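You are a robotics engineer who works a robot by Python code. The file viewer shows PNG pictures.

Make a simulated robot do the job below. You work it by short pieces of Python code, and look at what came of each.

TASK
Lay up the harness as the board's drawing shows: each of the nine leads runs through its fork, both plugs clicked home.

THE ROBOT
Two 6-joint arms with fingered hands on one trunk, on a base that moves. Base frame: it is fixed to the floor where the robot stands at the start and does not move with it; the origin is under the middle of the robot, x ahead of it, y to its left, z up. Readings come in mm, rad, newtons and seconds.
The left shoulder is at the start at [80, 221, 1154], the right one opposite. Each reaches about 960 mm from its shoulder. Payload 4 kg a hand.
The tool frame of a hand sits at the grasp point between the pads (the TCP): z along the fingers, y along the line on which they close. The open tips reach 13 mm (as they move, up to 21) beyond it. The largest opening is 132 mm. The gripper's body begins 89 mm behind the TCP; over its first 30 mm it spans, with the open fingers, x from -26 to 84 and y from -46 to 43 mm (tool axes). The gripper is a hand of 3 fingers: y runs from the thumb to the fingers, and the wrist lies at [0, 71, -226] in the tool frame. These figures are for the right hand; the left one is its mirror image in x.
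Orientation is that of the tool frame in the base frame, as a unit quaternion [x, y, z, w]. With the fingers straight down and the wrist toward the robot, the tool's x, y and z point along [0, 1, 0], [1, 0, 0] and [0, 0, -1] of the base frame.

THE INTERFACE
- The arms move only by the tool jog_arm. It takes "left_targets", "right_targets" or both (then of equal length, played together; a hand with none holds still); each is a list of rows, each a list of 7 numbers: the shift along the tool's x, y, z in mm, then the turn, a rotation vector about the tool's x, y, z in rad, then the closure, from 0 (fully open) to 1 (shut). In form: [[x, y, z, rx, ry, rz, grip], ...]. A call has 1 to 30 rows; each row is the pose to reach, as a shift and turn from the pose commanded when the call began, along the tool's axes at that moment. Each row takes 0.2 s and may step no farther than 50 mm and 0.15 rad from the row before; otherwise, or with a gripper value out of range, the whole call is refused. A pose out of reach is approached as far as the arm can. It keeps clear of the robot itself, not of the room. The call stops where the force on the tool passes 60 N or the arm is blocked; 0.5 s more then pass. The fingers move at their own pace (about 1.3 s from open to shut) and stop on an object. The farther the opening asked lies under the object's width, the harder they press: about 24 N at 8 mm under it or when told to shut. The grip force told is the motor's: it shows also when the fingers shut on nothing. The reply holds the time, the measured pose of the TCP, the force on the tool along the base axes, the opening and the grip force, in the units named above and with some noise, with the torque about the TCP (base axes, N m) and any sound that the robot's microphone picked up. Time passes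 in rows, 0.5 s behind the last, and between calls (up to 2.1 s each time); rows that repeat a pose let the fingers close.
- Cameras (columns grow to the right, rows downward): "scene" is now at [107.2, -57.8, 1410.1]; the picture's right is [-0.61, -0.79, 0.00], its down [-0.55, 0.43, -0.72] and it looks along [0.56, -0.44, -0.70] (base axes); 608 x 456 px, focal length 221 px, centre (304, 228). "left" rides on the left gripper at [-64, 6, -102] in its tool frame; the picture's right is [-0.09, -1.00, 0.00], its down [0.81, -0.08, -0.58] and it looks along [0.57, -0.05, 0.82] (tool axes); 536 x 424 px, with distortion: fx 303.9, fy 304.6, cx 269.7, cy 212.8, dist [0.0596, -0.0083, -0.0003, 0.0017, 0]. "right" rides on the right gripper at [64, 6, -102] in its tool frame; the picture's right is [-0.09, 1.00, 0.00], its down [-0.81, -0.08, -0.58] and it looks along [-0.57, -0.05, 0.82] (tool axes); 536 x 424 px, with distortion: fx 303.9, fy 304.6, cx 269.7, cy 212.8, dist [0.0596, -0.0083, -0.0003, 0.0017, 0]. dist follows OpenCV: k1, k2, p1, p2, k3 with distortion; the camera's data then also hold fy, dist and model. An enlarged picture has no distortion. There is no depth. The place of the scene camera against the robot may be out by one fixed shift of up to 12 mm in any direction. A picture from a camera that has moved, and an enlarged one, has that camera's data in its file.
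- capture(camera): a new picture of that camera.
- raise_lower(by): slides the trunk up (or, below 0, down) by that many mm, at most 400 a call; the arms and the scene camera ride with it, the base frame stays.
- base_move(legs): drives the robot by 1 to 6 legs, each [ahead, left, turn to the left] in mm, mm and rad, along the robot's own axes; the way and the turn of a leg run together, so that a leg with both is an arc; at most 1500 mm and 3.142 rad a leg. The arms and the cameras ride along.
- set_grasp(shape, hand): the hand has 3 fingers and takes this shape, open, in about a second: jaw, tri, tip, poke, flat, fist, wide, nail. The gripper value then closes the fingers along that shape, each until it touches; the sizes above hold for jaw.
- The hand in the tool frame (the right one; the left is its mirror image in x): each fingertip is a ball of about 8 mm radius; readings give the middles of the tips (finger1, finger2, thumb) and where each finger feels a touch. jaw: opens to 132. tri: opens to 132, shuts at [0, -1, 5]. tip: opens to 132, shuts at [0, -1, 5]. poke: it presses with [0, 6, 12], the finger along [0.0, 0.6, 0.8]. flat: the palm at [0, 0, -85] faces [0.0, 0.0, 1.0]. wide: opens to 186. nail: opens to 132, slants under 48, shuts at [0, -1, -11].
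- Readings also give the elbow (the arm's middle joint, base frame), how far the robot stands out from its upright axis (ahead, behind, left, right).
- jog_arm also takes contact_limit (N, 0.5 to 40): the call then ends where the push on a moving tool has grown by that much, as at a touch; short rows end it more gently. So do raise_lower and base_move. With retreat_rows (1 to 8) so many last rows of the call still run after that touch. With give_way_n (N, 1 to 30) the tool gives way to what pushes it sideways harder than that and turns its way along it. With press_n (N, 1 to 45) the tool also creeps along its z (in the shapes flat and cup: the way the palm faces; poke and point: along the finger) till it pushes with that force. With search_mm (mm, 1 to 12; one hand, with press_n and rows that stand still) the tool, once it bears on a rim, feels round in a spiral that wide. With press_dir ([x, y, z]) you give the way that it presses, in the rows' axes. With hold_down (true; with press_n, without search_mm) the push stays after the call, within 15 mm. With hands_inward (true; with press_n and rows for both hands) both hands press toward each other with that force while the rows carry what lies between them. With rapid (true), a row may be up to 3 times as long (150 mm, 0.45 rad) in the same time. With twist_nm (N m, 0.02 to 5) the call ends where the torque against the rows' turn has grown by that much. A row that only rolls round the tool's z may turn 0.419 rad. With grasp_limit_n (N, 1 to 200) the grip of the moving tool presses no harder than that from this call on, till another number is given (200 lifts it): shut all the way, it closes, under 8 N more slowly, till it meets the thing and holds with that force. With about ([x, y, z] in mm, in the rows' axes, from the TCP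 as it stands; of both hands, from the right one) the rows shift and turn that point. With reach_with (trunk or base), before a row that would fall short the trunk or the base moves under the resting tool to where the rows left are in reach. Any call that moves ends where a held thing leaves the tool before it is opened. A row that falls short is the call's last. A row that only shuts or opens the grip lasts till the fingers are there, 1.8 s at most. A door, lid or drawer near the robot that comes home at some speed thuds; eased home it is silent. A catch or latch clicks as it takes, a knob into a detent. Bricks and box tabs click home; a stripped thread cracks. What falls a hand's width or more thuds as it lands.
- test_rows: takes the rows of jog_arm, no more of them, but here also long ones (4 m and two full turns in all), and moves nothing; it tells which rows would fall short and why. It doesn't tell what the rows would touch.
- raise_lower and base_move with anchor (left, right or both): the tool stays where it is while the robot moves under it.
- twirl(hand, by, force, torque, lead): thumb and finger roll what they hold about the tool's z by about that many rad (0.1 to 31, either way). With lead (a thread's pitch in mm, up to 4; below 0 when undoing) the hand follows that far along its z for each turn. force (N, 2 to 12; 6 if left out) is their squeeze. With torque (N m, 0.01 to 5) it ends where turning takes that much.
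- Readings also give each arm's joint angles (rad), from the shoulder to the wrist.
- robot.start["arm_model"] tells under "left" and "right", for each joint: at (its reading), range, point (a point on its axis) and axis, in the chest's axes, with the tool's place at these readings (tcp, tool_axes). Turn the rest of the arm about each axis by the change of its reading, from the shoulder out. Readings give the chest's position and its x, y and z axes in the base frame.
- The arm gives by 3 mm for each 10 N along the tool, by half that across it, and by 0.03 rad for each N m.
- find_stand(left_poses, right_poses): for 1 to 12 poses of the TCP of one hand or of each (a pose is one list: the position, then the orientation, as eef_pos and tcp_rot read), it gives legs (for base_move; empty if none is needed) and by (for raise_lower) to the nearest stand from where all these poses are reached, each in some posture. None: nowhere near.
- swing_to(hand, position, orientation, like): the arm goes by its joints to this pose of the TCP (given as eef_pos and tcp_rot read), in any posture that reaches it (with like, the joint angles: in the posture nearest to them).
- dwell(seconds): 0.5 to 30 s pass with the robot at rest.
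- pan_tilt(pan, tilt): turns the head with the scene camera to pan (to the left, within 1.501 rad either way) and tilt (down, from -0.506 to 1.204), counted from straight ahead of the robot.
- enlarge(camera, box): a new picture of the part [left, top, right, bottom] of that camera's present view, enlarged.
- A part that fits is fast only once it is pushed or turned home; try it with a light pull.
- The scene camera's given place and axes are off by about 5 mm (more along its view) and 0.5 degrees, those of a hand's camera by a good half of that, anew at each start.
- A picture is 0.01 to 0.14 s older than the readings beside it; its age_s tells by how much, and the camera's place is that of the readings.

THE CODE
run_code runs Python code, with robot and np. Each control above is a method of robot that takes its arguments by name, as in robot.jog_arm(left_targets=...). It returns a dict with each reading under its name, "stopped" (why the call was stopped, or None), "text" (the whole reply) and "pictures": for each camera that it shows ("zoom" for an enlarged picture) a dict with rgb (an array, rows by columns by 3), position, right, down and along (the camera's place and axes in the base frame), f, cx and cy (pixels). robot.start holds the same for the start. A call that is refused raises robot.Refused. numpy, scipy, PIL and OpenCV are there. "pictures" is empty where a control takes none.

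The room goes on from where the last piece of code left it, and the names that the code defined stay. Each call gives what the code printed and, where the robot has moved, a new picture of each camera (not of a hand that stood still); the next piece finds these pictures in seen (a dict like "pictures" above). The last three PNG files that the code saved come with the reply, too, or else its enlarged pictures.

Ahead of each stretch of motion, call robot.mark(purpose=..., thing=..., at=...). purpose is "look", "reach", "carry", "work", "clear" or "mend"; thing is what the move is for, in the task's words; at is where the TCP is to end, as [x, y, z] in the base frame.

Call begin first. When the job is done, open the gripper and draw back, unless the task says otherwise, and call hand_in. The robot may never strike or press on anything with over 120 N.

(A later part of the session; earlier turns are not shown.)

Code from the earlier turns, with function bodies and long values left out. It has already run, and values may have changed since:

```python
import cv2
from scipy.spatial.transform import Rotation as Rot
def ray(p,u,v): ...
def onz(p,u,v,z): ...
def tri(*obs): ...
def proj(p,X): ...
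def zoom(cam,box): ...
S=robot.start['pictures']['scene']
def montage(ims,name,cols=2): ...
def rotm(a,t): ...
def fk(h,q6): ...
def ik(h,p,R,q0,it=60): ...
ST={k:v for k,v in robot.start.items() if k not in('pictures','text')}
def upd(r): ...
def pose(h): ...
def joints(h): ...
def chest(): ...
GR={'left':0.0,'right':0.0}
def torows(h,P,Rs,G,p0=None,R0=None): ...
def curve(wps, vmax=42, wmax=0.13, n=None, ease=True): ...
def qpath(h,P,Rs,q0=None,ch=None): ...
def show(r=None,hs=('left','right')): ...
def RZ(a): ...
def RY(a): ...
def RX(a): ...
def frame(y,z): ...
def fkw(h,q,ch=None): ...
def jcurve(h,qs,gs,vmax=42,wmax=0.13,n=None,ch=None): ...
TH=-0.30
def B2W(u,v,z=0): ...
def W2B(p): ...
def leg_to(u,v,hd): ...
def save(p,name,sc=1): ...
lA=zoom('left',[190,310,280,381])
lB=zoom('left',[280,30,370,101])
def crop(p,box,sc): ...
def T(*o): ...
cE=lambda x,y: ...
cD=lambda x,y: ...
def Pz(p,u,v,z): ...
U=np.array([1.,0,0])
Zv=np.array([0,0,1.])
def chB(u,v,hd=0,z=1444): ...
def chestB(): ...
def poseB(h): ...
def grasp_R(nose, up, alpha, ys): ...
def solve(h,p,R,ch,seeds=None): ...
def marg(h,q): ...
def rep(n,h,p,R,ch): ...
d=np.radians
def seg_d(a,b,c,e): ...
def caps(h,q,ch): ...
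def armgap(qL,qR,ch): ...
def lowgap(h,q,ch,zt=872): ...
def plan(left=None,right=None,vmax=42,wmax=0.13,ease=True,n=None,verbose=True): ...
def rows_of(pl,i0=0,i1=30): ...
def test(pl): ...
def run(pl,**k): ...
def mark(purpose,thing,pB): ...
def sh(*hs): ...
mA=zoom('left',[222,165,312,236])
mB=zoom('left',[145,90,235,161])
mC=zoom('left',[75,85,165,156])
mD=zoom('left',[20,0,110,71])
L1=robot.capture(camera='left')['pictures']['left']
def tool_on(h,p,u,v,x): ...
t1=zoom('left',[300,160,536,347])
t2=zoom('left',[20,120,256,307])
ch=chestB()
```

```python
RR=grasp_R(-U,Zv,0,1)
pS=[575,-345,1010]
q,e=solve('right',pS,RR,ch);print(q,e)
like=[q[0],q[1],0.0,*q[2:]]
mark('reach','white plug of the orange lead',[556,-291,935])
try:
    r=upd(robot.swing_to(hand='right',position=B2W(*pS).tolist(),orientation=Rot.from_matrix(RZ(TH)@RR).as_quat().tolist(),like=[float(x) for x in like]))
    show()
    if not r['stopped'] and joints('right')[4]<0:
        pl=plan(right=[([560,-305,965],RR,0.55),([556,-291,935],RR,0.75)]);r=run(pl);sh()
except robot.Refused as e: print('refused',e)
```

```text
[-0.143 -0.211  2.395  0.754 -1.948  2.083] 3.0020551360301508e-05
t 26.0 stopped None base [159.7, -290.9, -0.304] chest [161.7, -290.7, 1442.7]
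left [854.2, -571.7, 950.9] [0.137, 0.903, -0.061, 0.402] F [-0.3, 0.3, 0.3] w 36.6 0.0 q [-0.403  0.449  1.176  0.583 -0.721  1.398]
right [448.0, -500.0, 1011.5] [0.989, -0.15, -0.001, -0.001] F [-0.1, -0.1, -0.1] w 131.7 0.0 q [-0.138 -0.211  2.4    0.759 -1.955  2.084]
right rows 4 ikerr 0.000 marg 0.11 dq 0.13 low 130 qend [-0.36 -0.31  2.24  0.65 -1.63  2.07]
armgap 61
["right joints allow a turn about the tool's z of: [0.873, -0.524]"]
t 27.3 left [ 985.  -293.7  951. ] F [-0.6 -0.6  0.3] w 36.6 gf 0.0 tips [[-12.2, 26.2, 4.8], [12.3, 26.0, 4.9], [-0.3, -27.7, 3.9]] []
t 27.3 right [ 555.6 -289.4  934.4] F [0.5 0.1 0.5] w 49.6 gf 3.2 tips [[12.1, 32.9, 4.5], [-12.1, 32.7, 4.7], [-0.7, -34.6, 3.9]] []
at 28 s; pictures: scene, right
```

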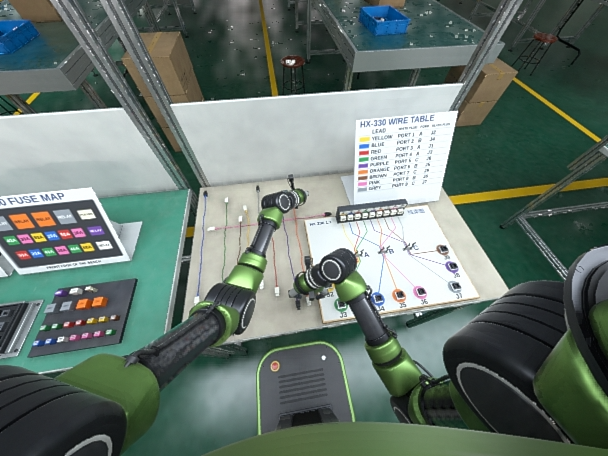

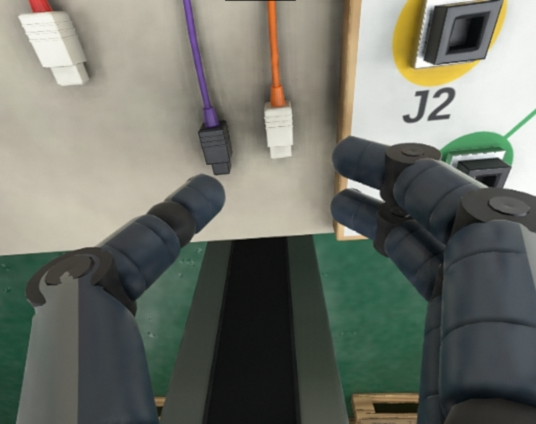

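```python
from scipy.optimize import least_squares
from scipy.ndimage import map_coordinates, gaussian_filter
rr=robot.capture(camera='right');print([k for k in rr.keys()])
R1p=rr['pictures']['right']
tzL=zoom('left',[180,125,380,283]);tzR=zoom('right',[190,110,390,268])
save(tzL,'a.png',2);save(tzR,'b.png',2)
print(R1p['position'],[robot.capture(camera='right')['pictures']['right']['position'] for i in range(3)])
print(ST['right_fingertips'])
```

```text
['stopped', 'text', 'taken', 'pictures']
[ 504.2 -465.7 1036.2] [array([ 504.2, -465.7, 1036.2]), array([ 504.2, -465.7, 1036.2]), array([ 504.2, -465.7, 1036.2])]
[[12.1, 32.9, 4.5], [-12.1, 32.7, 4.7], [-0.7, -34.6, 3.9]]
at 28 s; pictures: a.png, b.png
```

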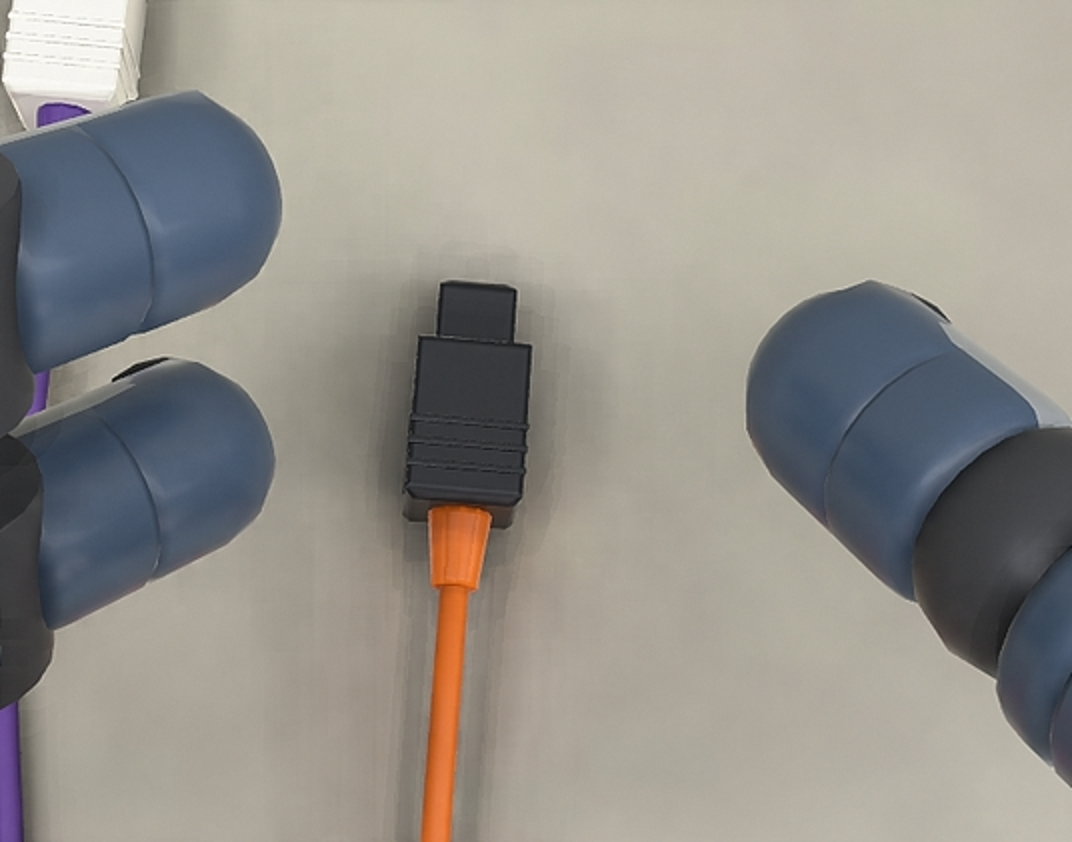

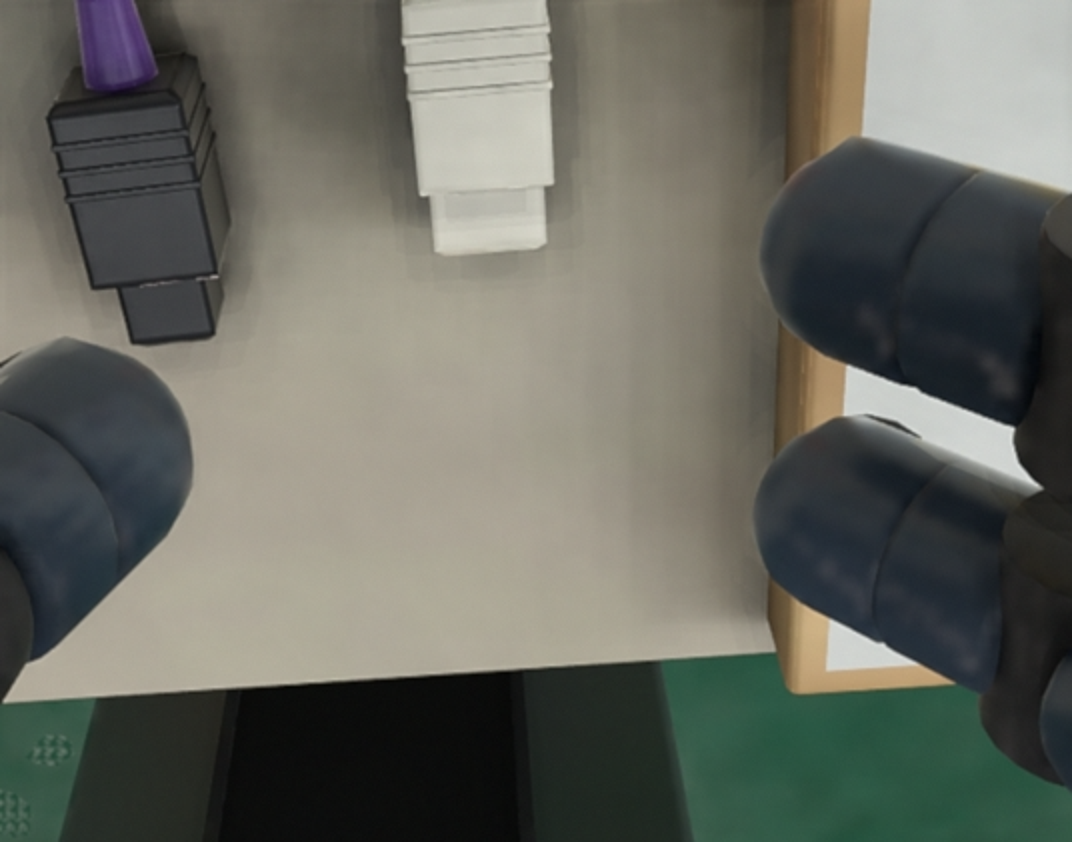

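```python
def fit_tips(h,p,pts,tips,r=8.0):
    P,R=pose(h)
    def res(x):
        out=[]
        for k,pp in pts.items():
            c_=P+R@np.array(tips[k])
            for u,v in pp:
                o,dd=ray(p,u/2,v/2);o=o+R@x[:3];w=c_-o;out.append(np.linalg.norm(w-dd*(w@dd))-(r if len(x)==3 else x[3]))
        return np.array(out)
    for x0 in(np.zeros(3),np.r_[0,0,0,8.]):
        s=least_squares(res,x0);print(s.x.round(2),s.fun.round(2))
ptsL={0:[(240,122),(268,160),(282,205),(277,240),(260,275)],1:[(210,368),(255,402),(274,455),(268,490),(250,525)],2:[(810,298),(768,335),(747,390),(750,435),(775,475)]}
fit_tips('left',tzL,ptsL,ST['left_fingertips'])
P,R=pose('left');print(R.T@(tzL['position']-P))
P,R=pose('right');print(R.T@(tzR['position']-P))
tzR=zoom('right',[190,110,390,268]);save(tzR,'b.png',2)
```

```text
[-5.31  2.63 -6.32] [-0.29 -0.3   0.09  0.22  0.47  0.46  0.13 -0.15 -0.36 -0.23  0.4  -0.23 -0.39 -0.02  0.32]
[-5.13  2.6  -5.99  8.05] [-0.33 -0.31  0.09  0.23  0.48  0.45  0.15 -0.14 -0.37 -0.26  0.37 -0.23 -0.38 -0.03  0.28]
[ -62.977    5.306 -101.769]
[  63.883    6.708 -101.644]
at 28 s; pictures: b.png
```

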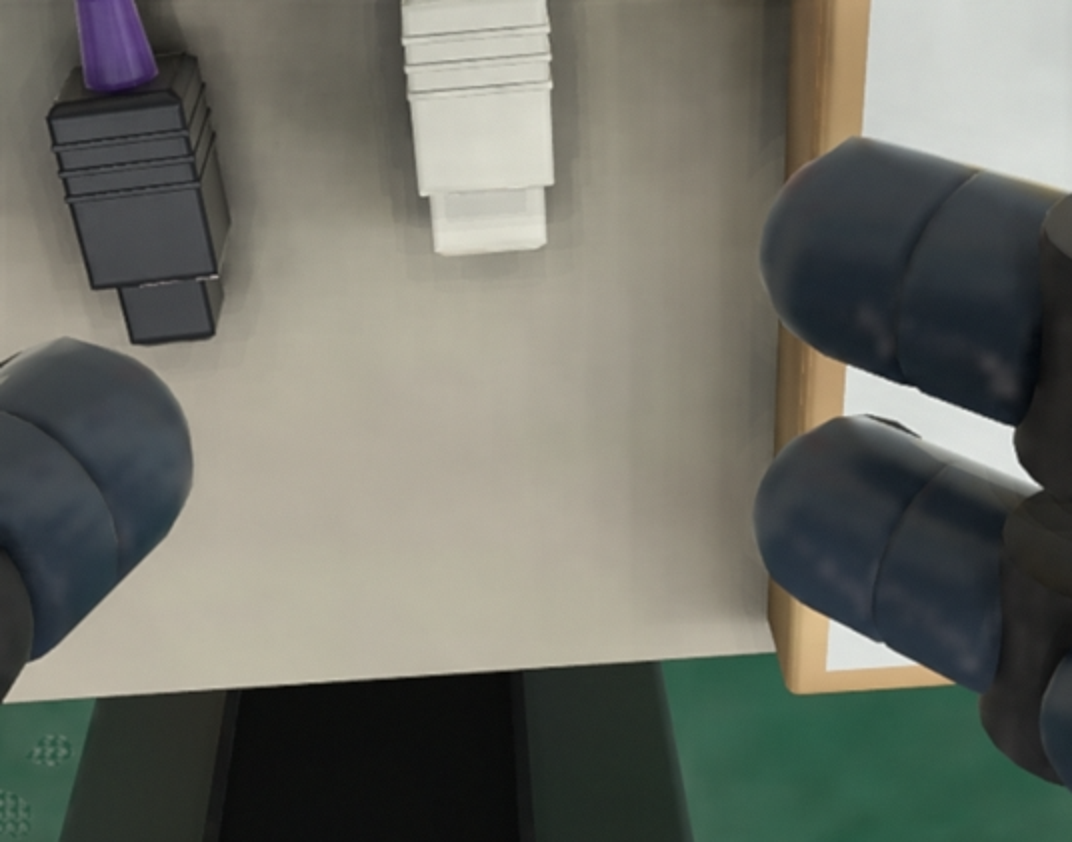

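```python
SL=robot.start['pictures']['left'];SR=robot.start['pictures']['right']
def gam(a,g=0.6): return (255*(a/255.)**g).astype(np.uint8)
montage([gam(crop(SL,(40,115,140,235),5)),gam(crop(SL,(415,160,515,280),5)),gam(crop(SR,(45,160,145,280),5)),gam(crop(SR,(420,110,520,230),5))],'a.png',2)
```

```text
at 28 s; pictures: a.png
```

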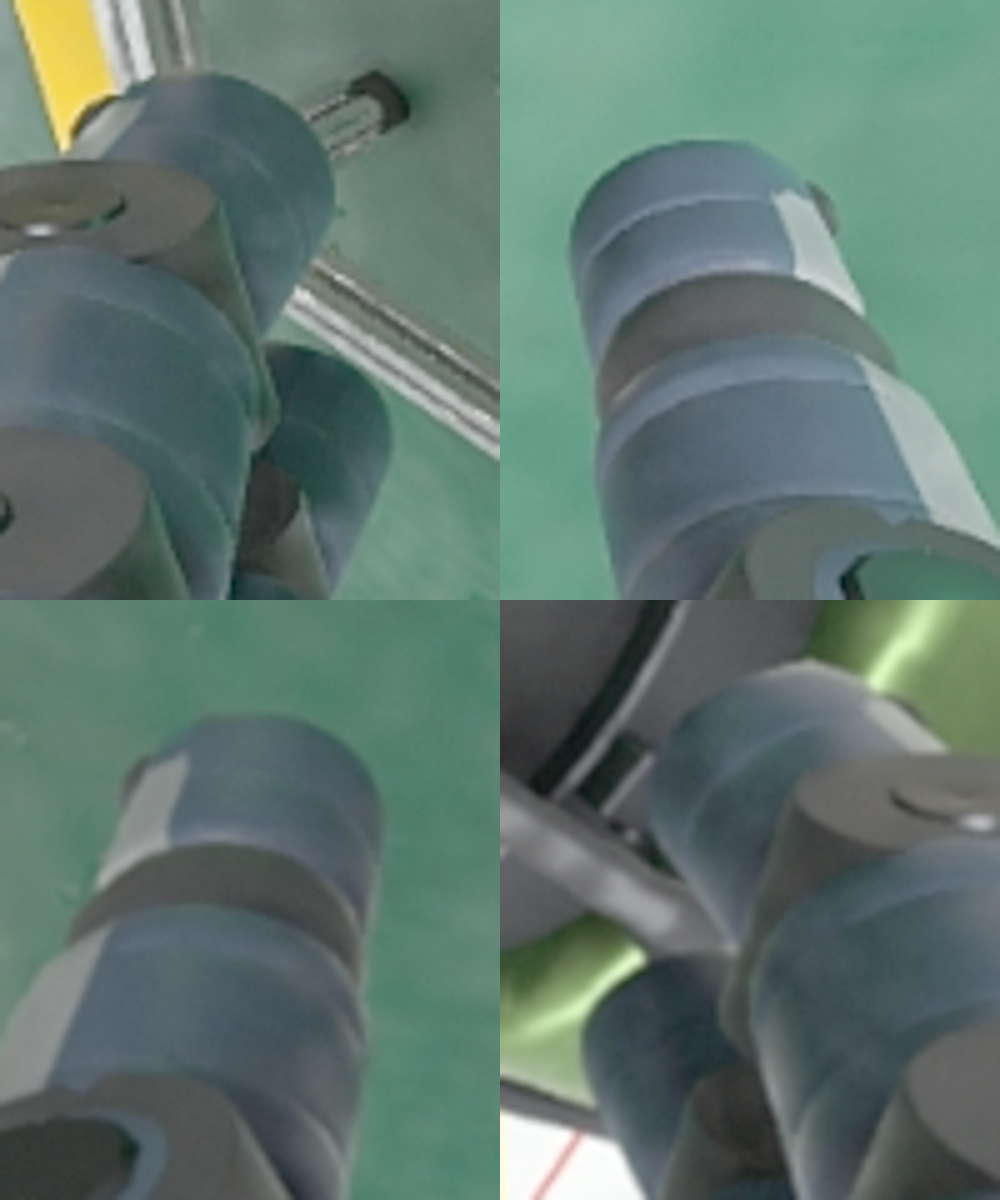

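```python
NOM={'left':dict(pos=np.array([-64.,6,-102])),'right':dict(pos=np.array([64.,6,-102]))}
def camtool(p,P,R): return np.c_[R.T@p['right'],R.T@p['down'],R.T@p['along']]
S0=robot.start
for h,p in(('left',SL),('right',SR)):
    P=np.array(S0[h+'_eef_pos']);R=Rot.from_quat(S0[h+'_tcp_rot']).as_matrix()
    print(h,R.T@(p['position']-P));print(camtool(p,P,R))
def orth(M):
    U_,_,Vt=np.linalg.svd(M);return U_@Vt
NOM['left']['R']=orth(camtool(SL,np.array(S0['left_eef_pos']),Rot.from_quat(S0['left_tcp_rot']).as_matrix())+camtool(tzL,*pose('left')))
NOM['right']['R']=orth(camtool(SR,np.array(S0['right_eef_pos']),Rot.from_quat(S0['right_tcp_rot']).as_matrix())+camtool(tzR,*pose('right')))
def camray(p,u,v):
    q=dict(p);q.update(position=np.zeros(3),right=np.array([1.,0,0]),down=np.array([0,1.,0]),along=np.array([0,0,1.]));return ray(q,u,v)[1]
def cp(x0,y0,ox,oy,pts): return [(x0+(u-ox)/5-.4,y0+(v-oy)/5-.4) for u,v in pts]
oL=[(SL,S0['left_fingertips'][0],cp(40,115,0,0,[(200,72),(260,85),(310,125),(333,180),(325,235)])),
    (SL,S0['left_fingertips'][1],cp(40,115,0,0,[(300,345),(360,365),(390,420),(385,465)])),
    (SL,S0['left_fingertips'][2],cp(415,160,500,0,[(720,140),(650,150),(595,185),(571,240)]))]+[(tzL,ST['left_fingertips'][k],[(u/2,v/2) for u,v in pp]) for k,pp in ptsL.items()]
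oR=[(SR,S0['right_fingertips'][2],cp(45,160,0,600,[(240,712),(305,722),(360,760),(384,820)])),
    (SR,S0['right_fingertips'][0],cp(420,110,500,600,[(795,660),(725,682),(670,725),(651,775)])),
    (SR,S0['right_fingertips'][1],cp(420,110,500,600,[(680,952),(615,975),(584,1030)]))]
def fitcam(h,obs,r=None):
    def res(x):
        out=[]
        for p,tip,pp in obs:
            for u,v in pp:
                dd=NOM[h]['R']@camray(p,u,v);w=np.array(tip)-NOM[h]['pos']-x[:3];out.append(np.linalg.norm(w-dd*(w@dd))-(r or x[3]))
        return np.array(out)
    s=least_squares(res,np.r_[0,0,0,8.]);print(h,s.x.round(2),s.fun.round(1));return s.x
xl=fitcam('left',oL);xr=fitcam('right',oR,xl[3])
```

```text
left [ -66.22     5.763 -101.074]
[[-0.094  0.814  0.574]
 [-0.996 -0.077 -0.055]
 [-0.    -0.576  0.817]]
right [  62.7      6.31  -102.518]
[[-0.093 -0.814 -0.573]
 [ 0.996 -0.076 -0.053]
 [-0.001 -0.576  0.818]]
left [-1.81  1.45 -1.21  8.6 ] [-0.6 -0.3 -0.3 -0.4 -0.4 -0.4  0.3 -0.2 -0.6  0.6  0.5  0.6  0.5 -0.6 -0.1  0.5  0.7  0.8  0.4  0.5  0.3 -0.1 -0.3 -0.1 -0.4 -0.4 -0.2 -0.1]
right [-0.64 -3.16  0.27  8.  ] [ 0.4  0.2  0.1  0.1  0.4  0.7  1.   0.6 -1.6 -0.9 -0.8]
at 28 s; pictures: none, as the robot has not moved
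```

```python
OFF={'left':np.array([-1.8,1.5,-1.2]),'right':np.array([-0.8,-2.8,0.])}
def hcam(h,p,PR=None):
    P,R=PR or poseB(h);q=dict(p);M=R@NOM[h]['R']
    q.update(position=P+R@(NOM[h]['pos']+OFF[h]),right=M[:,0],down=M[:,1],along=M[:,2]);return q
SOFF=np.zeros(3)
def scam(p):
    q=dict(p)
    for k in('position','right','down','along'): q[k]=W2B(p[k])
    q['position']=q['position']+SOFF;return q
def hz(h,box): return hcam(h,zoom(h,box))
PL0=(W2B([709.3,-114.0,1037.6]),RZ(-TH)@Rot.from_quat([0.075,0.918,-0.033,0.389]).as_matrix())
cA,cB,cC,cD_=[hcam('left',x) for x in(mA,mB,mC,mD)];cLA,cLB=[hcam('left',x,PL0) for x in(lA,lB)]
# dims: w,h,L, black nose w, black nose h, nose len, white nose w, white nose h ; c = chamfer
def pts(D,kind):
    w,h,L,bw,bh,nl,ww,wh=D;c=0.8;nw,nh=(bw,bh) if kind=='K' else(ww,wh)
    return dict(FL=(L/2,w/2,h/2-c),FR=(L/2,-w/2,h/2-c),FRb=(L/2,-w/2,-h/2+c),FLb=(L/2,w/2,-h/2+c),RL=(-L/2+1.5,w/2,h/2-c),RR=(-L/2+1.5,-w/2,h/2-c),RRb=(-L/2+1,-w/2+.5,-h/2+c),
      NL=(L/2+nl-.5,nw/2,nh/2-.5),NR=(L/2+nl-.5,-nw/2,nh/2-.5),NRb=(L/2+nl-.5,-nw/2,-nh/2+.5),NLb=(L/2+nl-.5,nw/2,-nh/2+.5))
obs=[(cA,'K',[1000,-294,0],dict(FL=(208,138.5),FR=(333.5,148.5),RL=(193,306),RR=(322,317.5),NL=(232,80),NR=(317,87))),
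 (cC,'K',[1053,-186,0],{k:(u,v-421) for k,(u,v) in dict(FL=(204,552),FR=(333,561),FRb=(374,625),RL=(177,709),RRb=(351,773),NL=(243,501),NR=(330,507),NRb=(359,555)).items()}),
 (cD_,'K',[1118,-135,0],{k:(u-536,v-421) for k,(u,v) in dict(FL=(729,528),FR=(852,540),FRb=(911,633),RL=(692,667),RRb=(880,767),NL=(774,488),NR=(857,497),NRb=(899,562)).items()}),
 (cB,'W',[1055,-237,0],{k:(u-536,v) for k,(u,v) in dict(FL=(759,140),FR=(882,151),FRb=(898,208),RL=(736,295),NL=(780,94),NR=(887,103),NRb=(894,140)).items()}),
 (cLA,'W',[615,104,np.pi],dict(FR=(211,264),FL=(309,279),RR=(240,116),RL=(335,127),NR=(208,320),NL=(293,332))),
 (cLB,'W',[916,70,np.pi/2],{k:(u-536,v) for k,(u,v) in dict(FR=(770,135),FL=(756,205),FLb=(742,253),RR=(883,157),NR=(716,143),NL=(702,199),NLb=(698,228)).items()})]
def res(x):
    D=x[:8];zt=x[8];out=[]
    for i,(cm,k,_,o) in enumerate(obs):
        u,v,a=x[9+3*i:12+3*i];M=pts(D,k)
        for n,uv in o.items(): out+=list(proj(cm,np.array([u,v,zt+D[1]/2])+RZ(a)@np.array(M[n]))-uv)
    return np.array(out)
s=least_squares(res,np.r_[14,14,20,9.5,9.5,9,12,8,860,np.ravel([o[2] for o in obs])]);print(s.x[:9].round(2),s.x[9:].reshape(-1,3).round(2),np.std(s.fun))
```

```text
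[ 16.18  17.73  23.84  11.25  12.18   9.78  13.86   9.56 829.29] [[1010.33 -295.58   -0.01]
 [1065.9  -178.22    0.03]
 [1137.19 -123.28    0.  ]
 [1066.48 -232.85   -0.  ]
 [ 615.74  101.47    3.18]
 [ 932.18   65.1     1.58]] 1.519231833494849
at 28 s; pictures: none, as the robot has not moved
```

```python
rA=hz('right',[235,90,325,161]);rB=hz('right',[15,15,105,86]);rC=hz('right',[405,0,515,87]);rD=hz('right',[172,105,262,176])
montage([x['rgb'] for x in (rA,rB,rC,rD)],'a.png')
Rc=hcam('right',R1p)
for z in (860,866,872): 
    a=onz(Rc,52,36,z);b=onz(Rc,279,127,z);print(z,a.round(1),b.round(1),np.linalg.norm(a-b))
```

```text
860 [ 610.6 -184.5  860. ] [ 556.6 -292.3  860. ] 120.6369296649971
866 [ 610.9 -188.1  866. ] [ 558.7 -292.3  866. ] 116.53709024563649
872 [ 611.2 -191.8  872. ] [ 560.8 -292.3  872. ] 112.4372508262759
at 28 s; pictures: a.png
```

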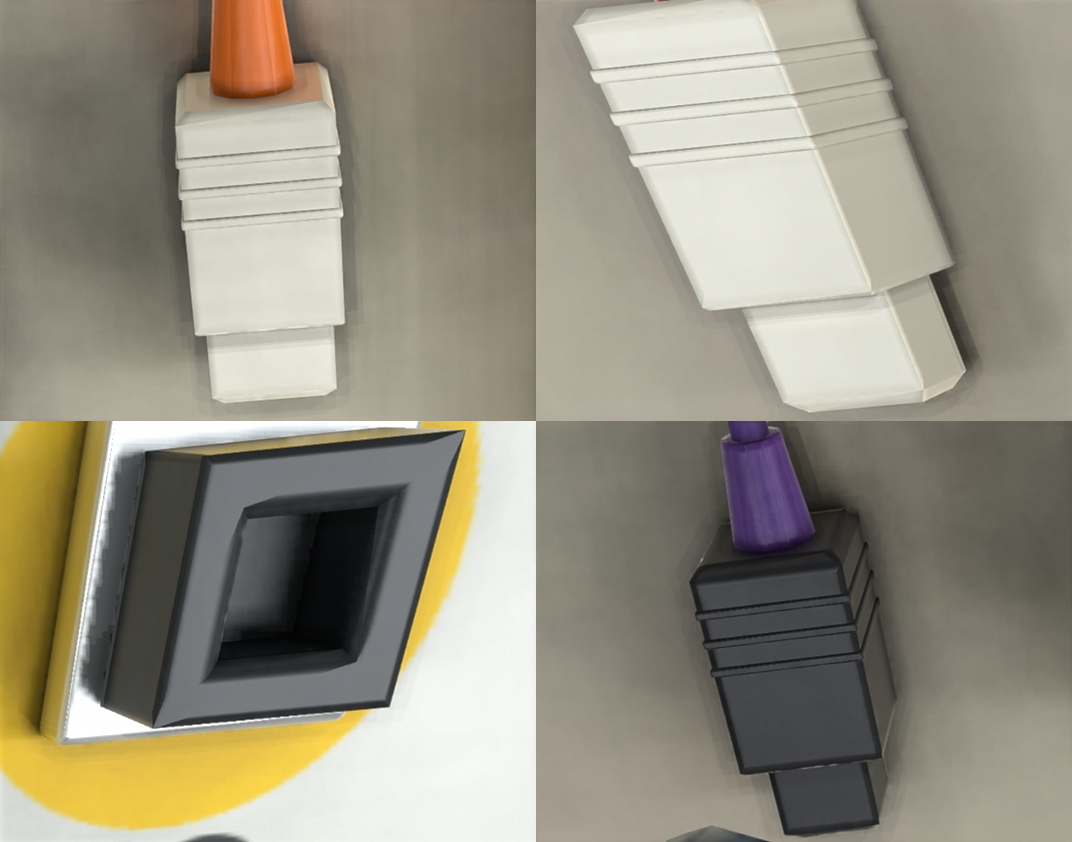

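```python
obs2=obs+[(rA,'W',[556,-292,np.pi],dict(FR=(195,335),FL=(345,323),RR=(176,126),RL=(335,113),NR=(211,397),NL=(336,389))),
 (rB,'W',[610,-185,np.pi],{k:(u-536,v) for k,(u,v) in dict(FR=(703,305),FL=(872,291),FLb=(953,264),RR=(575,27),NR=(783,402),NL=(924,396),NLb=(964,370)).items()}),
 (rD,'K',[548,-252,np.pi],{k:(u-536,v-421) for k,(u,v) in dict(FR=(739,772),FL=(881,757),FLb=(896,700),RR=(691,581),NR=(784,833),NL=(878,822)).items()})]
def res(x,zt):
    D=x[:8];out=[]
    for i,(cm,k,_,o) in enumerate(obs2):
        u,v,a,dz=x[8+4*i:12+4*i];M=pts(D,k)
        for n,uv in o.items(): out+=list(proj(cm,np.array([u,v,zt+dz+D[1]/2])+RZ(a)@np.array(M[n]))-uv)
        out.append(dz*1.0)
    return np.array(out)
s=least_squares(res,np.r_[15,16,22,10,10,9,12,8,np.ravel([o[2]+[0] for o in obs2])],args=(849,));print(s.x[:8].round(2),'\n',s.x[8:].reshape(-1,4).round(2),np.std(s.fun))
for z in (876,880): 
    print(z,[onz(rC,u,v-421,z).round(1).tolist() for u,v in [(205,457),(465,431),(390,707),(156,728)]])
    print('  mouth',[onz(rC,u,v-421,z).round(1).tolist() for u,v in [(243,503),(412,482),(357,662),(203,683)]])
    print('  hole',[onz(rC,u,v-421,z-2).round(1).tolist() for u,v in [(247,517),(379,506),(343,648),(218,659)]])
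for z in (862,865,868): print('foot',z,[onz(rC,u,v-421,z).round(1).tolist() for u,v in [(145,452),(102,706)]])
```

```text
[14.96 16.4  22.14 10.37 11.18  9.14 12.94  8.89] 
 [[1005.98 -294.88   -0.01   -1.93]
 [1056.83 -186.76    0.03   -0.82]
 [1122.29 -136.32    0.     -0.57]
 [1057.32 -237.06   -0.     -0.76]
 [ 620.15  101.68    3.18    2.18]
 [ 916.66   67.64    1.58    0.79]
 [ 558.14 -292.33    3.13    0.55]
 [ 609.29 -183.49    3.12   -0.16]
 [ 549.85 -252.89    3.16   -0.61]] 1.441926551125482
876 [[606.3, -367.1, 876.0], [606.2, -389.5, 876.0], [583.9, -389.5, 876.0], [584.0, -367.3, 876.0]]
  mouth [[602.4, -371.3, 876.0], [602.7, -386.0, 876.0], [588.2, -385.2, 876.0], [587.7, -371.0, 876.0]]
  hole [[601.0, -372.9, 874.0], [600.8, -384.7, 874.0], [589.2, -384.7, 874.0], [589.3, -372.9, 874.0]]
880 [[606.6, -365.2, 880.0], [606.5, -387.1, 880.0], [584.7, -387.0, 880.0], [584.9, -365.5, 880.0]]
  mouth [[602.8, -369.3, 880.0], [603.1, -383.6, 880.0], [588.9, -382.9, 880.0], [588.5, -369.0, 880.0]]
  hole [[601.5, -370.9, 878.0], [601.3, -382.4, 878.0], [589.9, -382.4, 878.0], [590.0, -371.0, 878.0]]
foot 862 [[606.2, -367.7, 862.0], [583.7, -367.8, 862.0]]
foot 865 [[606.4, -366.4, 865.0], [584.3, -366.5, 865.0]]
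foot 868 [[606.6, -365.1, 868.0], [584.9, -365.2, 868.0]]
at 28 s; pictures: none, as the robot has not moved
```

```python
from scipy.spatial import ConvexHull
def ring(x,w,h,c): return [(x,sy*(w/2-a),sz*(h/2-b)) for sy in(1,-1) for sz in(1,-1) for a,b in((c,0),(0,c))]
class Poly:
    def __init__(s,V,use=True):
        s.V=np.array(V,float);H=ConvexHull(s.V);s.eq=H.equations;s.use=use;E={}
        for f,t in enumerate(H.simplices):
            for i in range(3): E.setdefault(tuple(sorted((t[i],t[(i+1)%3]))),[]).append(f)
        s.E=[(a,b,f[0],f[1]) for (a,b),f in E.items() if s.eq[f[0],:3]@s.eq[f[1],:3]<0.9995]
    def sil(s,o):
        fr=s.eq[:,:3]@o+s.eq[:,3]>0
        return [(s.V[a],s.V[b]) for a,b,f,g in s.E if fr[f]!=fr[g]]
    def hit(s,o,X):
        D=X-o;den=D@s.eq[:,:3].T;num=-(s.eq[:,:3]@o+s.eq[:,3]+0.05)
        with np.errstate(divide='ignore',invalid='ignore'): t=num/den
        t0=np.where(den<0,t,-1e9).max(1);t1=np.where(den>0,t,1e9).min(1)
        return (t0<t1)&(t0<0.999)&(t1>0),(t0<t1)
def cone(x0,r0,x1,r1): return [(x,r*np.cos(t),r*np.sin(t)) for x,r in((x0,r0),(x1,r1)) for t in np.arange(12)*np.pi/6]
def plugmodel(k):
    nw,nh=(10.5,11.) if k=='K' else(13.,9.)
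    return dict(polys=[Poly(ring(11,15,16,.9)+ring(-9.6,15,16,.9)+ring(-11,12.6,13.6,.6)),Poly(ring(11,nw,nh,.6)+ring(19.3,nw,nh,.6)+ring(20.1,nw-1.4,nh-1.4,.4)),Poly(cone(-11,4.8,-24,3.6),False)],segs=[],skip=lambda X:(X[:,0]<0.8)&(X[:,0]>-7.5))
MK,MW=plugmodel('K'),plugmodel('W')
def projN(p,X):
    D=X-p['position'];z=D@p['along'];return np.c_[p['cx']+p['f']*(D@p['right'])/z,p['cy']+p['f']*(D@p['down'])/z]
def finger_caps(h,PR=None):
    P,R=PR or poseB(h);out=[]
    for k,t in enumerate(ST[h+'_fingertips']):
        t=np.array(t)
        ch_=[t,t+[0,14,-15],t+[0,24,-48],np.array([t[0],32,-90])] if k<2 else [t,t+[0,-30,-45],np.array([0,-32,-90.])]
        for a,b in zip(ch_[:-1],ch_[1:]): out.append((P+R@a,P+R@b,9.8 if a is t and k<2 else 11))
    return out
def occl(o,X,cps,front=True):
    m=np.zeros(len(X),bool);D=X-o;L=np.linalg.norm(D,axis=1);D=D/L[:,None]
    for a,b,r in cps:
        for t in np.linspace(0,1,8):
            w=a+(b-a)*t-o;s_=D@w;m|=(np.sqrt(np.maximum(w@w-s_**2,0))<r)
    return m
def samples(M,cm,p,R,cps,step=0.6):
    o=R.T@(cm['position']-p);X=[];Tn=[]
    for pl_ in M['polys']+[None]:
        for a,b in (M['segs'] if pl_ is None else pl_.sil(o) if pl_.use else []):
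            a=np.array(a,float);b=np.array(b,float);L=np.linalg.norm(b-a)
            if L<2: continue
            x=a+(b-a)*np.linspace(.08,.92,int(L/step))[:,None];ok=np.ones(len(x),bool)
            for q in M['polys']:
                if q is not pl_ and pl_ is not None: ok&=~q.hit(o,x)[1]
            if pl_ is not None and M.get('skip'): ok&=~M['skip'](x)
            X+=list(x[ok]);Tn+=[(b-a)/L]*ok.sum()
    X=np.array(X);Tn=np.array(Tn);ok=~occl(cm['position'],X@R.T+p,cps)
    return X[ok],Tn[ok]
def fit(M,cms,p,R,cps=(),rot=(0,0,1),rad=(2.5,1.5,.8,.5,.35),sp=(20,20,20),sr=0.3,coarse=0):
    # rot: which model axes may turn; sp: prior sigma of position (bench axes)
    if isinstance(cms,dict): cms=[cms]
    p0=np.array(p,float);R0=R.copy();x=np.zeros(6);rot=np.array(rot,float)
    ims=[gaussian_filter(np.sqrt(c['rgb'].astype(float)),(1,1,0)) for c in cms]
    PRx=lambda x:(p0+x[:3],R0@Rot.from_rotvec(x[3:]*rot).as_matrix())
    def prof(im,uv,nr,ss):
        g=uv[:,None,:]+nr[:,None,:]*ss[None,:,None]
        I=np.stack([map_coordinates(im[...,c],[g[...,1],g[...,0]],order=1,mode='nearest') for c in range(3)],-1)
        return np.linalg.norm(np.gradient(I,axis=1),axis=2)
    def geom(c,p,R):
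        X,Tn=samples(M,c,p,R,cps);W=X@R.T+p;uv=projN(c,W);t=projN(c,W+.1*Tn@R.T)-uv;t/=np.linalg.norm(t,axis=1)[:,None]
        H,Wd=c['rgb'].shape[:2];ok=(uv[:,0]>3)&(uv[:,0]<Wd-4)&(uv[:,1]>3)&(uv[:,1]<H-4)
        return X[ok],uv[ok],np.c_[-t[:,1],t[:,0]][ok],c['f']/np.linalg.norm(p-c['position'])
    if coarse:
        c=cms[0];im=gaussian_filter(ims[0],(2,2,0));gy,gx=np.gradient(im,axis=(0,1));best=(-1,)
        for a in np.arange(-.2,.21,.04) if rot[2] else [0]:
            xx=np.r_[0,0,0,0,0,a];X,uv,nr,sc=geom(c,*PRx(xx));g=np.arange(-coarse*sc,coarse*sc,3);du,dv=[k.ravel() for k in np.meshgrid(g,g)]
            iu=np.clip((uv[:,0][None]+du[:,None]).round().astype(int),0,im.shape[1]-1);iv=np.clip((uv[:,1][None]+dv[:,None]).round().astype(int),0,im.shape[0]-1)
            sco=np.sqrt(np.linalg.norm(gx[iv,iu]*nr[None,:,0,None]+gy[iv,iu]*nr[None,:,1,None],axis=2)).mean(1);k=sco.argmax()
            if sco[k]>best[0]: best=(sco[k],a,du[k],dv[k])
        uv0=projN(c,p0[None])[0]+best[2:];o,dd=ray(c,*uv0)
        p0=o+dd*((p0[2]-o[2])/dd[2] if abs(dd[2])>.5 else np.linalg.norm(p0-o));x[5]=best[1]
    for r_ in rad:
        data=[]
        for c,im in zip(cms,ims):
            X,uv,nr,sc=geom(c,*PRx(x));ss=np.arange(-max(3,r_*sc),max(3,r_*sc)+.1,.5);G=prof(im,uv,nr,ss)
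            G2=G*np.exp(-.5*(ss/ss[-1])**2);k=G2.argmax(1);wt=np.minimum(1,G.max(1)/0.15)
            data.append((c,X,uv+nr*ss[k][:,None],nr,wt,sc))
        def res(x):
            p,R=PRx(x)
            return np.concatenate([((projN(c,X@R.T+p)-m)*nr).sum(1)*wt/sc/0.2 for c,X,m,nr,wt,sc in data]+[x[:3]/np.array(sp)*3,x[3:]/sr*3])
        s=least_squares(res,x,loss='soft_l1',f_scale=max(.5,r_));x=s.x
    p,R=PRx(x);return p,R,float(np.median(np.abs(s.fun[:-6]))*0.2)
def overlay(c,items,cps=(),g=0.7):
    im=np.ascontiguousarray(gam(c['rgb'],g))
    for M,p,R in items:
        X,_=samples(M,c,p,R,cps)
        for u,v in projN(c,X@R.T+p): cv2.circle(im,(int(round(u)),int(round(v))),1,(255,0,0),-1)
    return im
def zat(h,X,w=90):
    c=robot.capture(camera=h)['pictures'][h];c=scam(c) if h=='scene' else hcam(h,c);c=dict(c);c['dist']=None
    u,v=proj(c,X);H,Wd=c['rgb'].shape[:2];hh=w*H/Wd
    l=np.clip(u-w/2,0,Wd-w);t=np.clip(v-hh/2,0,H-hh);z=zoom(h,[l,t,l+w,t+hh])
    return scam(z) if h=='scene' else hcam(h,z)
ZT=849.
def yaw(R): return np.degrees(np.arctan2(R[1,0],R[0,0]))
def find_plug(h,k,uv,a,coarse=8):
    p=np.array([uv[0],uv[1],ZT+8]);c=zat(h,p+4*np.array([np.cos(a),np.sin(a),0]),110);M=MK if k=='K' else MW;cps=finger_caps(h)
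    p,R,e=fit(M,c,p,RZ(a),cps,coarse=coarse);print(h,k,p.round(1),'yaw %.1f'%yaw(R),'res %.2f'%e)
    return p,R,overlay(c,[(M,p,R)],cps)
pK,RK,i1=find_plug('left','K',(1005,-295),0);pW,RW,i2=find_plug('right','W',(558,-292),np.pi)
montage([i1,i2],'a.png')
```

```text
left K [1006.  -295.4  857. ] yaw 0.0 res 0.22
right W [ 557.6 -292.4  857. ] yaw 180.0 res 0.13
at 28 s; pictures: a.png
```

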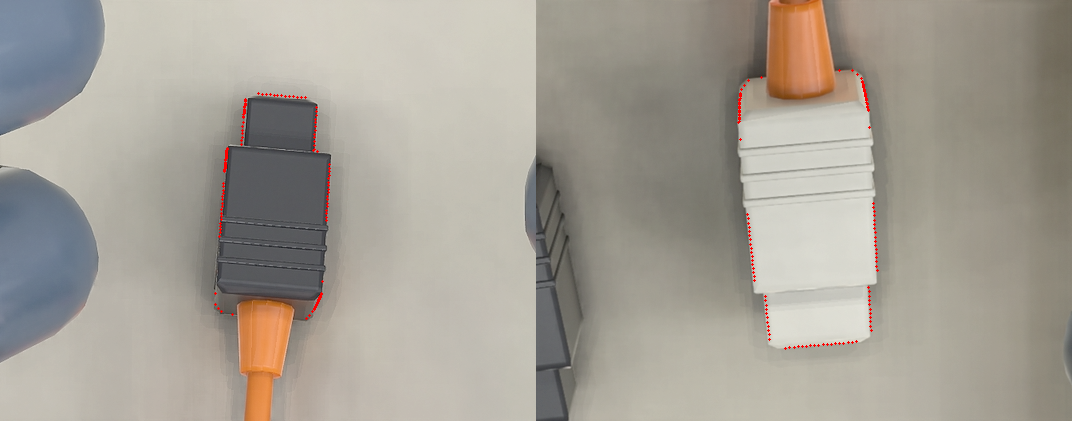

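```python
import types,scipy.optimize as so
def least_squares(f,x0,loss='linear',f_scale=1.,**k):
    x0=np.array(x0,float);s=so.least_squares(lambda y,*a:f(y-1+x0,*a),np.ones(len(x0)),loss=loss,f_scale=f_scale,**k);s.x=s.x-1+x0;return s
pK,RK,i1=find_plug('left','K',(1005,-295),0);pW,RW,i2=find_plug('right','W',(558,-292),np.pi)
_,_,i3=find_plug('left','K',(1057,-187),0);_,_,i4=find_plug('right','K',(550,-253),np.pi)
find_plug('left','K',(1122,-136),0);find_plug('left','W',(1057,-237),0);find_plug('right','W',(609,-184),np.pi)
montage([i1,i2,i3,i4],'a.png')
```

```text
left K [1006.1 -295.4  855.8] yaw -1.2 res 0.08
right W [ 558.2 -292.3  858.4] yaw 179.6 res 0.00
left K [1057.4 -186.8  856.4] yaw 1.1 res 0.09
right K [ 549.2 -252.4  855.7] yaw -177.8 res 0.06
left K [1122.7 -136.4  856.9] yaw -0.1 res 0.10
left W [1056.9 -237.8  857.9] yaw -0.5 res 0.01
right W [ 609.  -184.   858.4] yaw -179.9 res 0.07
at 28 s; pictures: a.png
```

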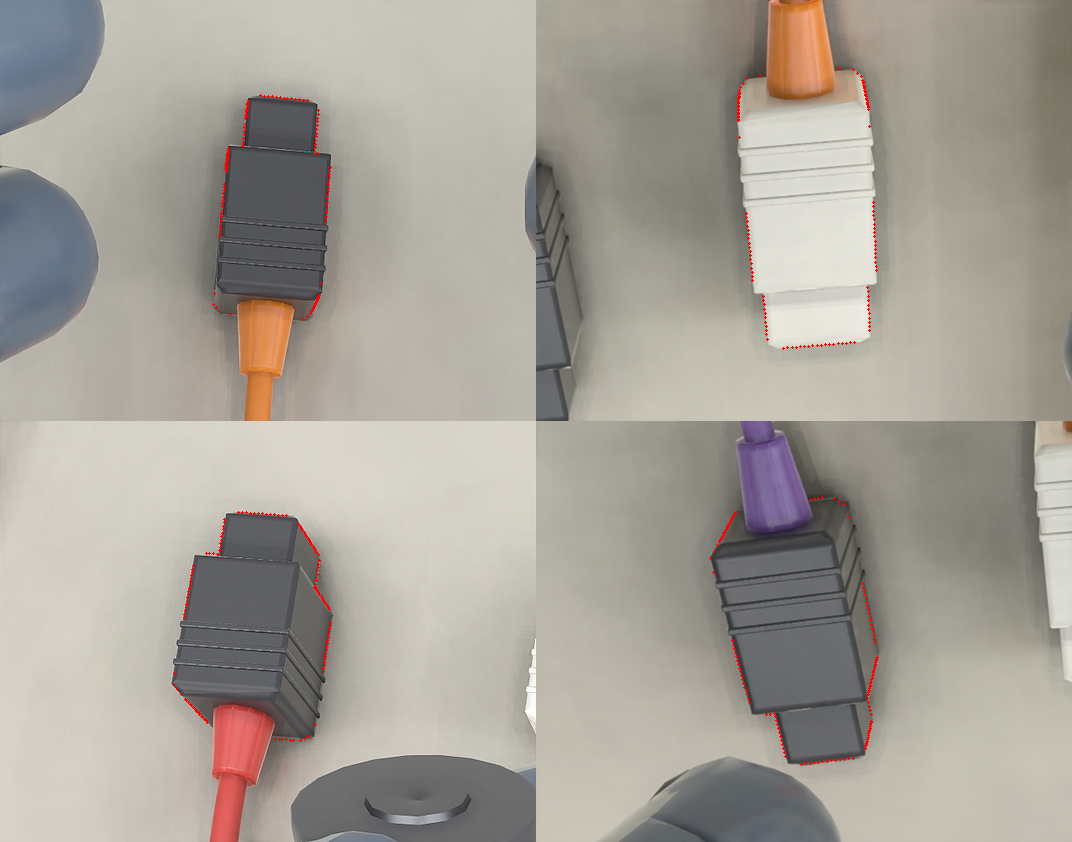

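```python
def grasp(p,Rp,alpha,ys,rho,which,ax,hh,lean=0.):
    # which: 'front' or 'rear' finger pinches against the thumb; (ax,hh): pinch middle in the plug's frame
    a,w=Rp[:,0],Rp[:,2];al=d(alpha);R0=grasp_R(a,w,al,ys);f=a*np.cos(al)+w*np.sin(al)
    sx=np.sign(R0[:,0]@f)*(1 if which=='front' else -1)
    R=rotm(a,-ys*d(lean))@R0@RZ(sx*d(rho))
    return p+a*ax+w*hh-R@np.array([6*sx,-.5,4.5]),R
def tips_in(p,Rp,P,R,half):
    return np.array([Rp.T@(P+R@np.array(t)-p) for t in([12,half,5],[-12,half,5],[0,-half-1,4])]).round(1)
pK[2]=pW[2]=857
GL=grasp(pK,RK,60,1,22,'rear',-4.5,2.);GRr=grasp(pW,RW,3,1,13,'front',-2.7,2.8)
for half in(20,13.8):
    print(tips_in(pK,RK,*GL,half),'\n',tips_in(pW,RW,*GRr,half))
pl=plan(left=[(GL[0]+[-6,0,40],GL[1],.78),(GL[0]+[0,0,18],GL[1],.8)],right=[(GRr[0]+[0,0,45],GRr[1],.82),(GRr[0]+[0,0,18],GRr[1],.82)],vmax=30);test(pl)
mark('reach','plugs of the orange lead',GL[0]+[0,0,18])
r=run(pl);sh()
pK,RK,i1=find_plug('left','K',pK,0,4);pW,RW,i2=find_plug('right','W',pW,np.pi,4)
montage([i1,i2],'a.png')
```

```text
[[ -3.   21.3   3.6]
 [  8.1  12.3  22.9]
 [ -6.  -21.3   0.4]] 
 [[-24.8  15.9   1.1]
 [ -1.4  21.3   2.4]
 [ -4.  -21.3   3.2]]
[[ -4.2  15.5   1.6]
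 [  7.    6.5  20.8]
 [ -4.8 -15.5   2.4]] 
 [[-23.4   9.9   1.2]
 [ -0.   15.3   2.4]
 [ -5.4 -15.3   3.2]]
left rows 6 ikerr 0.000 marg 0.34 dq 0.16 low 22 qend [-0.41  0.54  0.79  0.72 -0.55  0.75]
right rows 6 ikerr 0.000 marg 0.25 dq 0.07 low 77 qend [-0.32 -0.23  2.02  0.72 -1.71  1.82]
armgap 52
every row is in reach
["left joints allow a turn about the tool's z of: [1.571, -0.524]", "right joints allow a turn about the tool's z of: [1.047, -0.349]"]
t 29.4 left [1001.5 -296.9  886.4] F [-0.1 -0.7 -0.8] w 28.1 gf 0.0 tips [[-12.1, 21.2, 5.3], [12.1, 21.1, 4.6], [-0.4, -22.1, 4.5]] []
t 29.4 right [ 566.9 -292.   881.8] F [ 0.1 -0.4  0.4] w 23.7 gf 0.1 tips [[11.7, 18.8, 5.1], [-11.0, 19.9, 4.9], [-0.2, -21.4, 3.8]] []
left K [1008.6 -293.2  852.8] yaw -1.3 res 0.10
right W [ 558.  -291.7  858.3] yaw 179.7 res 0.04
at 29 s; pictures: scene, right, left, a.png
```

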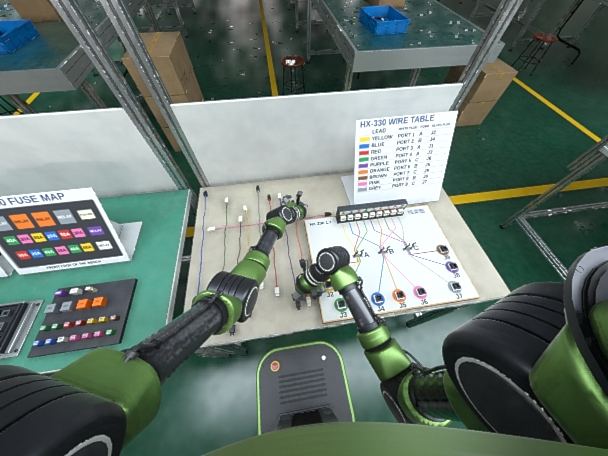

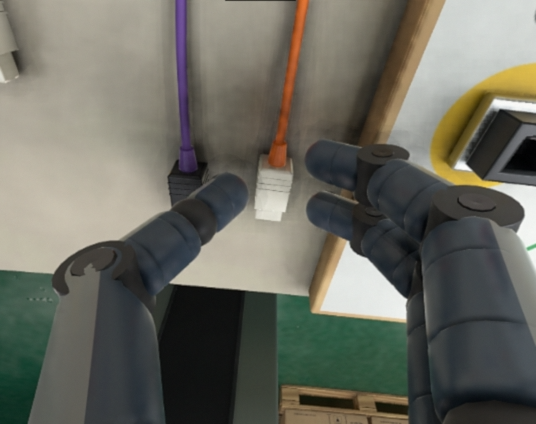

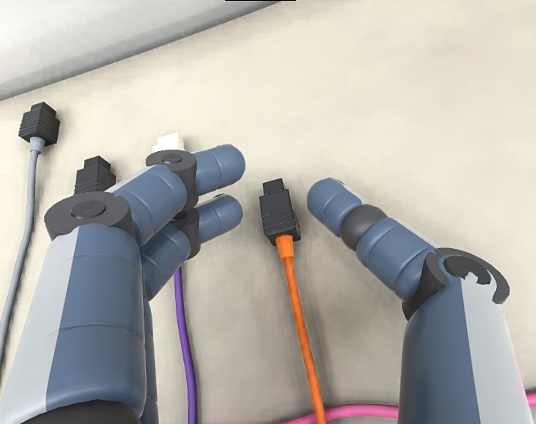

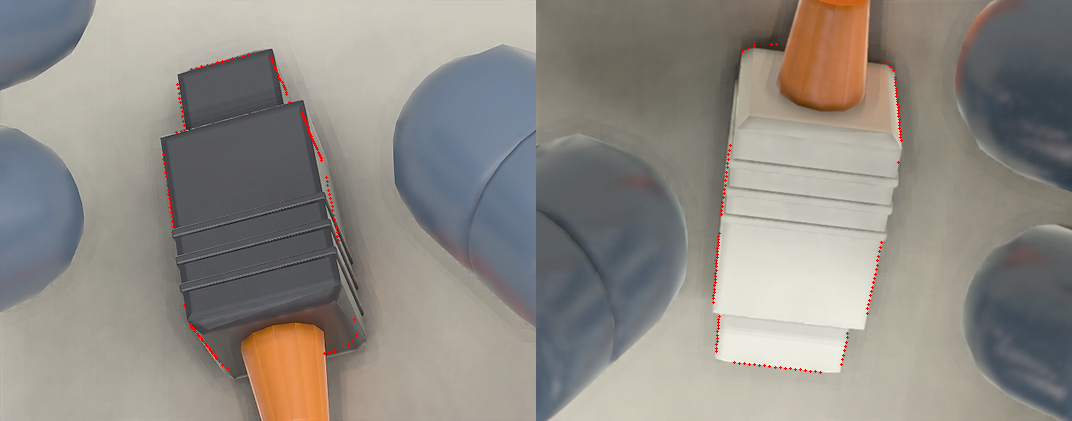

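```python
def find_plug(h,k,uv,a,coarse=8,sz=0.25):
    p=np.array([uv[0],uv[1],ZT+8]);c=zat(h,p+4*np.array([np.cos(a),np.sin(a),0]),120);M=MK if k=='K' else MW;cps=finger_caps(h)
    p,R,e=fit(M,c,p,RZ(a),cps,coarse=coarse,sp=(20,20,sz));print(h,k,p.round(1),'yaw %.1f'%yaw(R),'res %.2f'%e)
    return p,R,overlay(c,[(M,p,R)],cps)
pK,RK,i1=find_plug('left','K',(1006,-295),0,3)
pK[2]=pW[2]=857
GL=grasp(pK,RK,60,1,22,'rear',-4.5,2.);GRr=grasp(pW,RW,3,1,13,'front',-2.7,2.8)
if np.linalg.norm(pK[:2]-[1006,-295.4])<3:
    pl=plan(left=[(GL[0],GL[1],.8)],right=[(GRr[0]+[0,-.7,0],GRr[1],.82)],vmax=8)
    mark('reach','plugs of the orange lead',GL[0])
    r=run(pl,contact_limit=5);sh();print(GL[0],GRr[0])
    if not r['stopped']:
        r=upd(robot.jog_arm(left_targets=[[0,0,0,0,0,0,1]],right_targets=[[0,0,0,0,0,0,1]]));GR.update(left=1,right=1);print(r['text'])
montage([i1,zoom('left',[190,130,370,272])['rgb'],zoom('right',[190,130,370,272])['rgb']],'a.png')
```

```text
left K [1006.4 -294.   856.5] yaw -0.4 res 0.13
left rows 5 ikerr 0.000 marg 0.21 dq 0.04 low 4 qend [-0.41  0.58  0.66  0.8  -0.48  0.66]
right rows 5 ikerr 0.000 marg 0.30 dq 0.01 low 59 qend [-0.32 -0.24  1.97  0.72 -1.67  1.78]
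armgap 59
STOPPED stopped in row 5 (right hand): the force on the tool changed by as much as was asked; the commanded pose now lies on the row's line, as far along as the tool got
["left joints allow a turn about the tool's z of: [1.222, -0.349]", "right joints allow a turn about the tool's z of: [1.047, -0.524]", "stopped in row 5 (right hand): the force on the tool changed by as much as was asked; the commanded pose now lies on the row's line, as far along as the tool got"]
t 31.2 left [1001.3 -296.6  868.8] F [-0.8  0.2  1.4] w 26.9 gf 0.0 tips [[-12.1, 21.2, 5.3], [12.1, 21.1, 4.6], [-0.4, -22.1, 4.5]] [('left_touch', [None, None, [4.4, -24.1, 14.9]])]
t 31.2 right [ 567.6 -290.6  866.9] F [0.1 1.6 1.4] w 23.6 gf 0.1 tips [[11.7, 18.8, 5.1], [-11.5, 18.2, 5.0], [0.2, -20.3, 3.3]] [('right_touch', [None, [-11.5, 35.4, -1.4], None])]
[1000.88  -295.786  866.23 ] [ 566.88  -290.837  863.982]
at 31 s; pictures: scene, right, left, a.png
```

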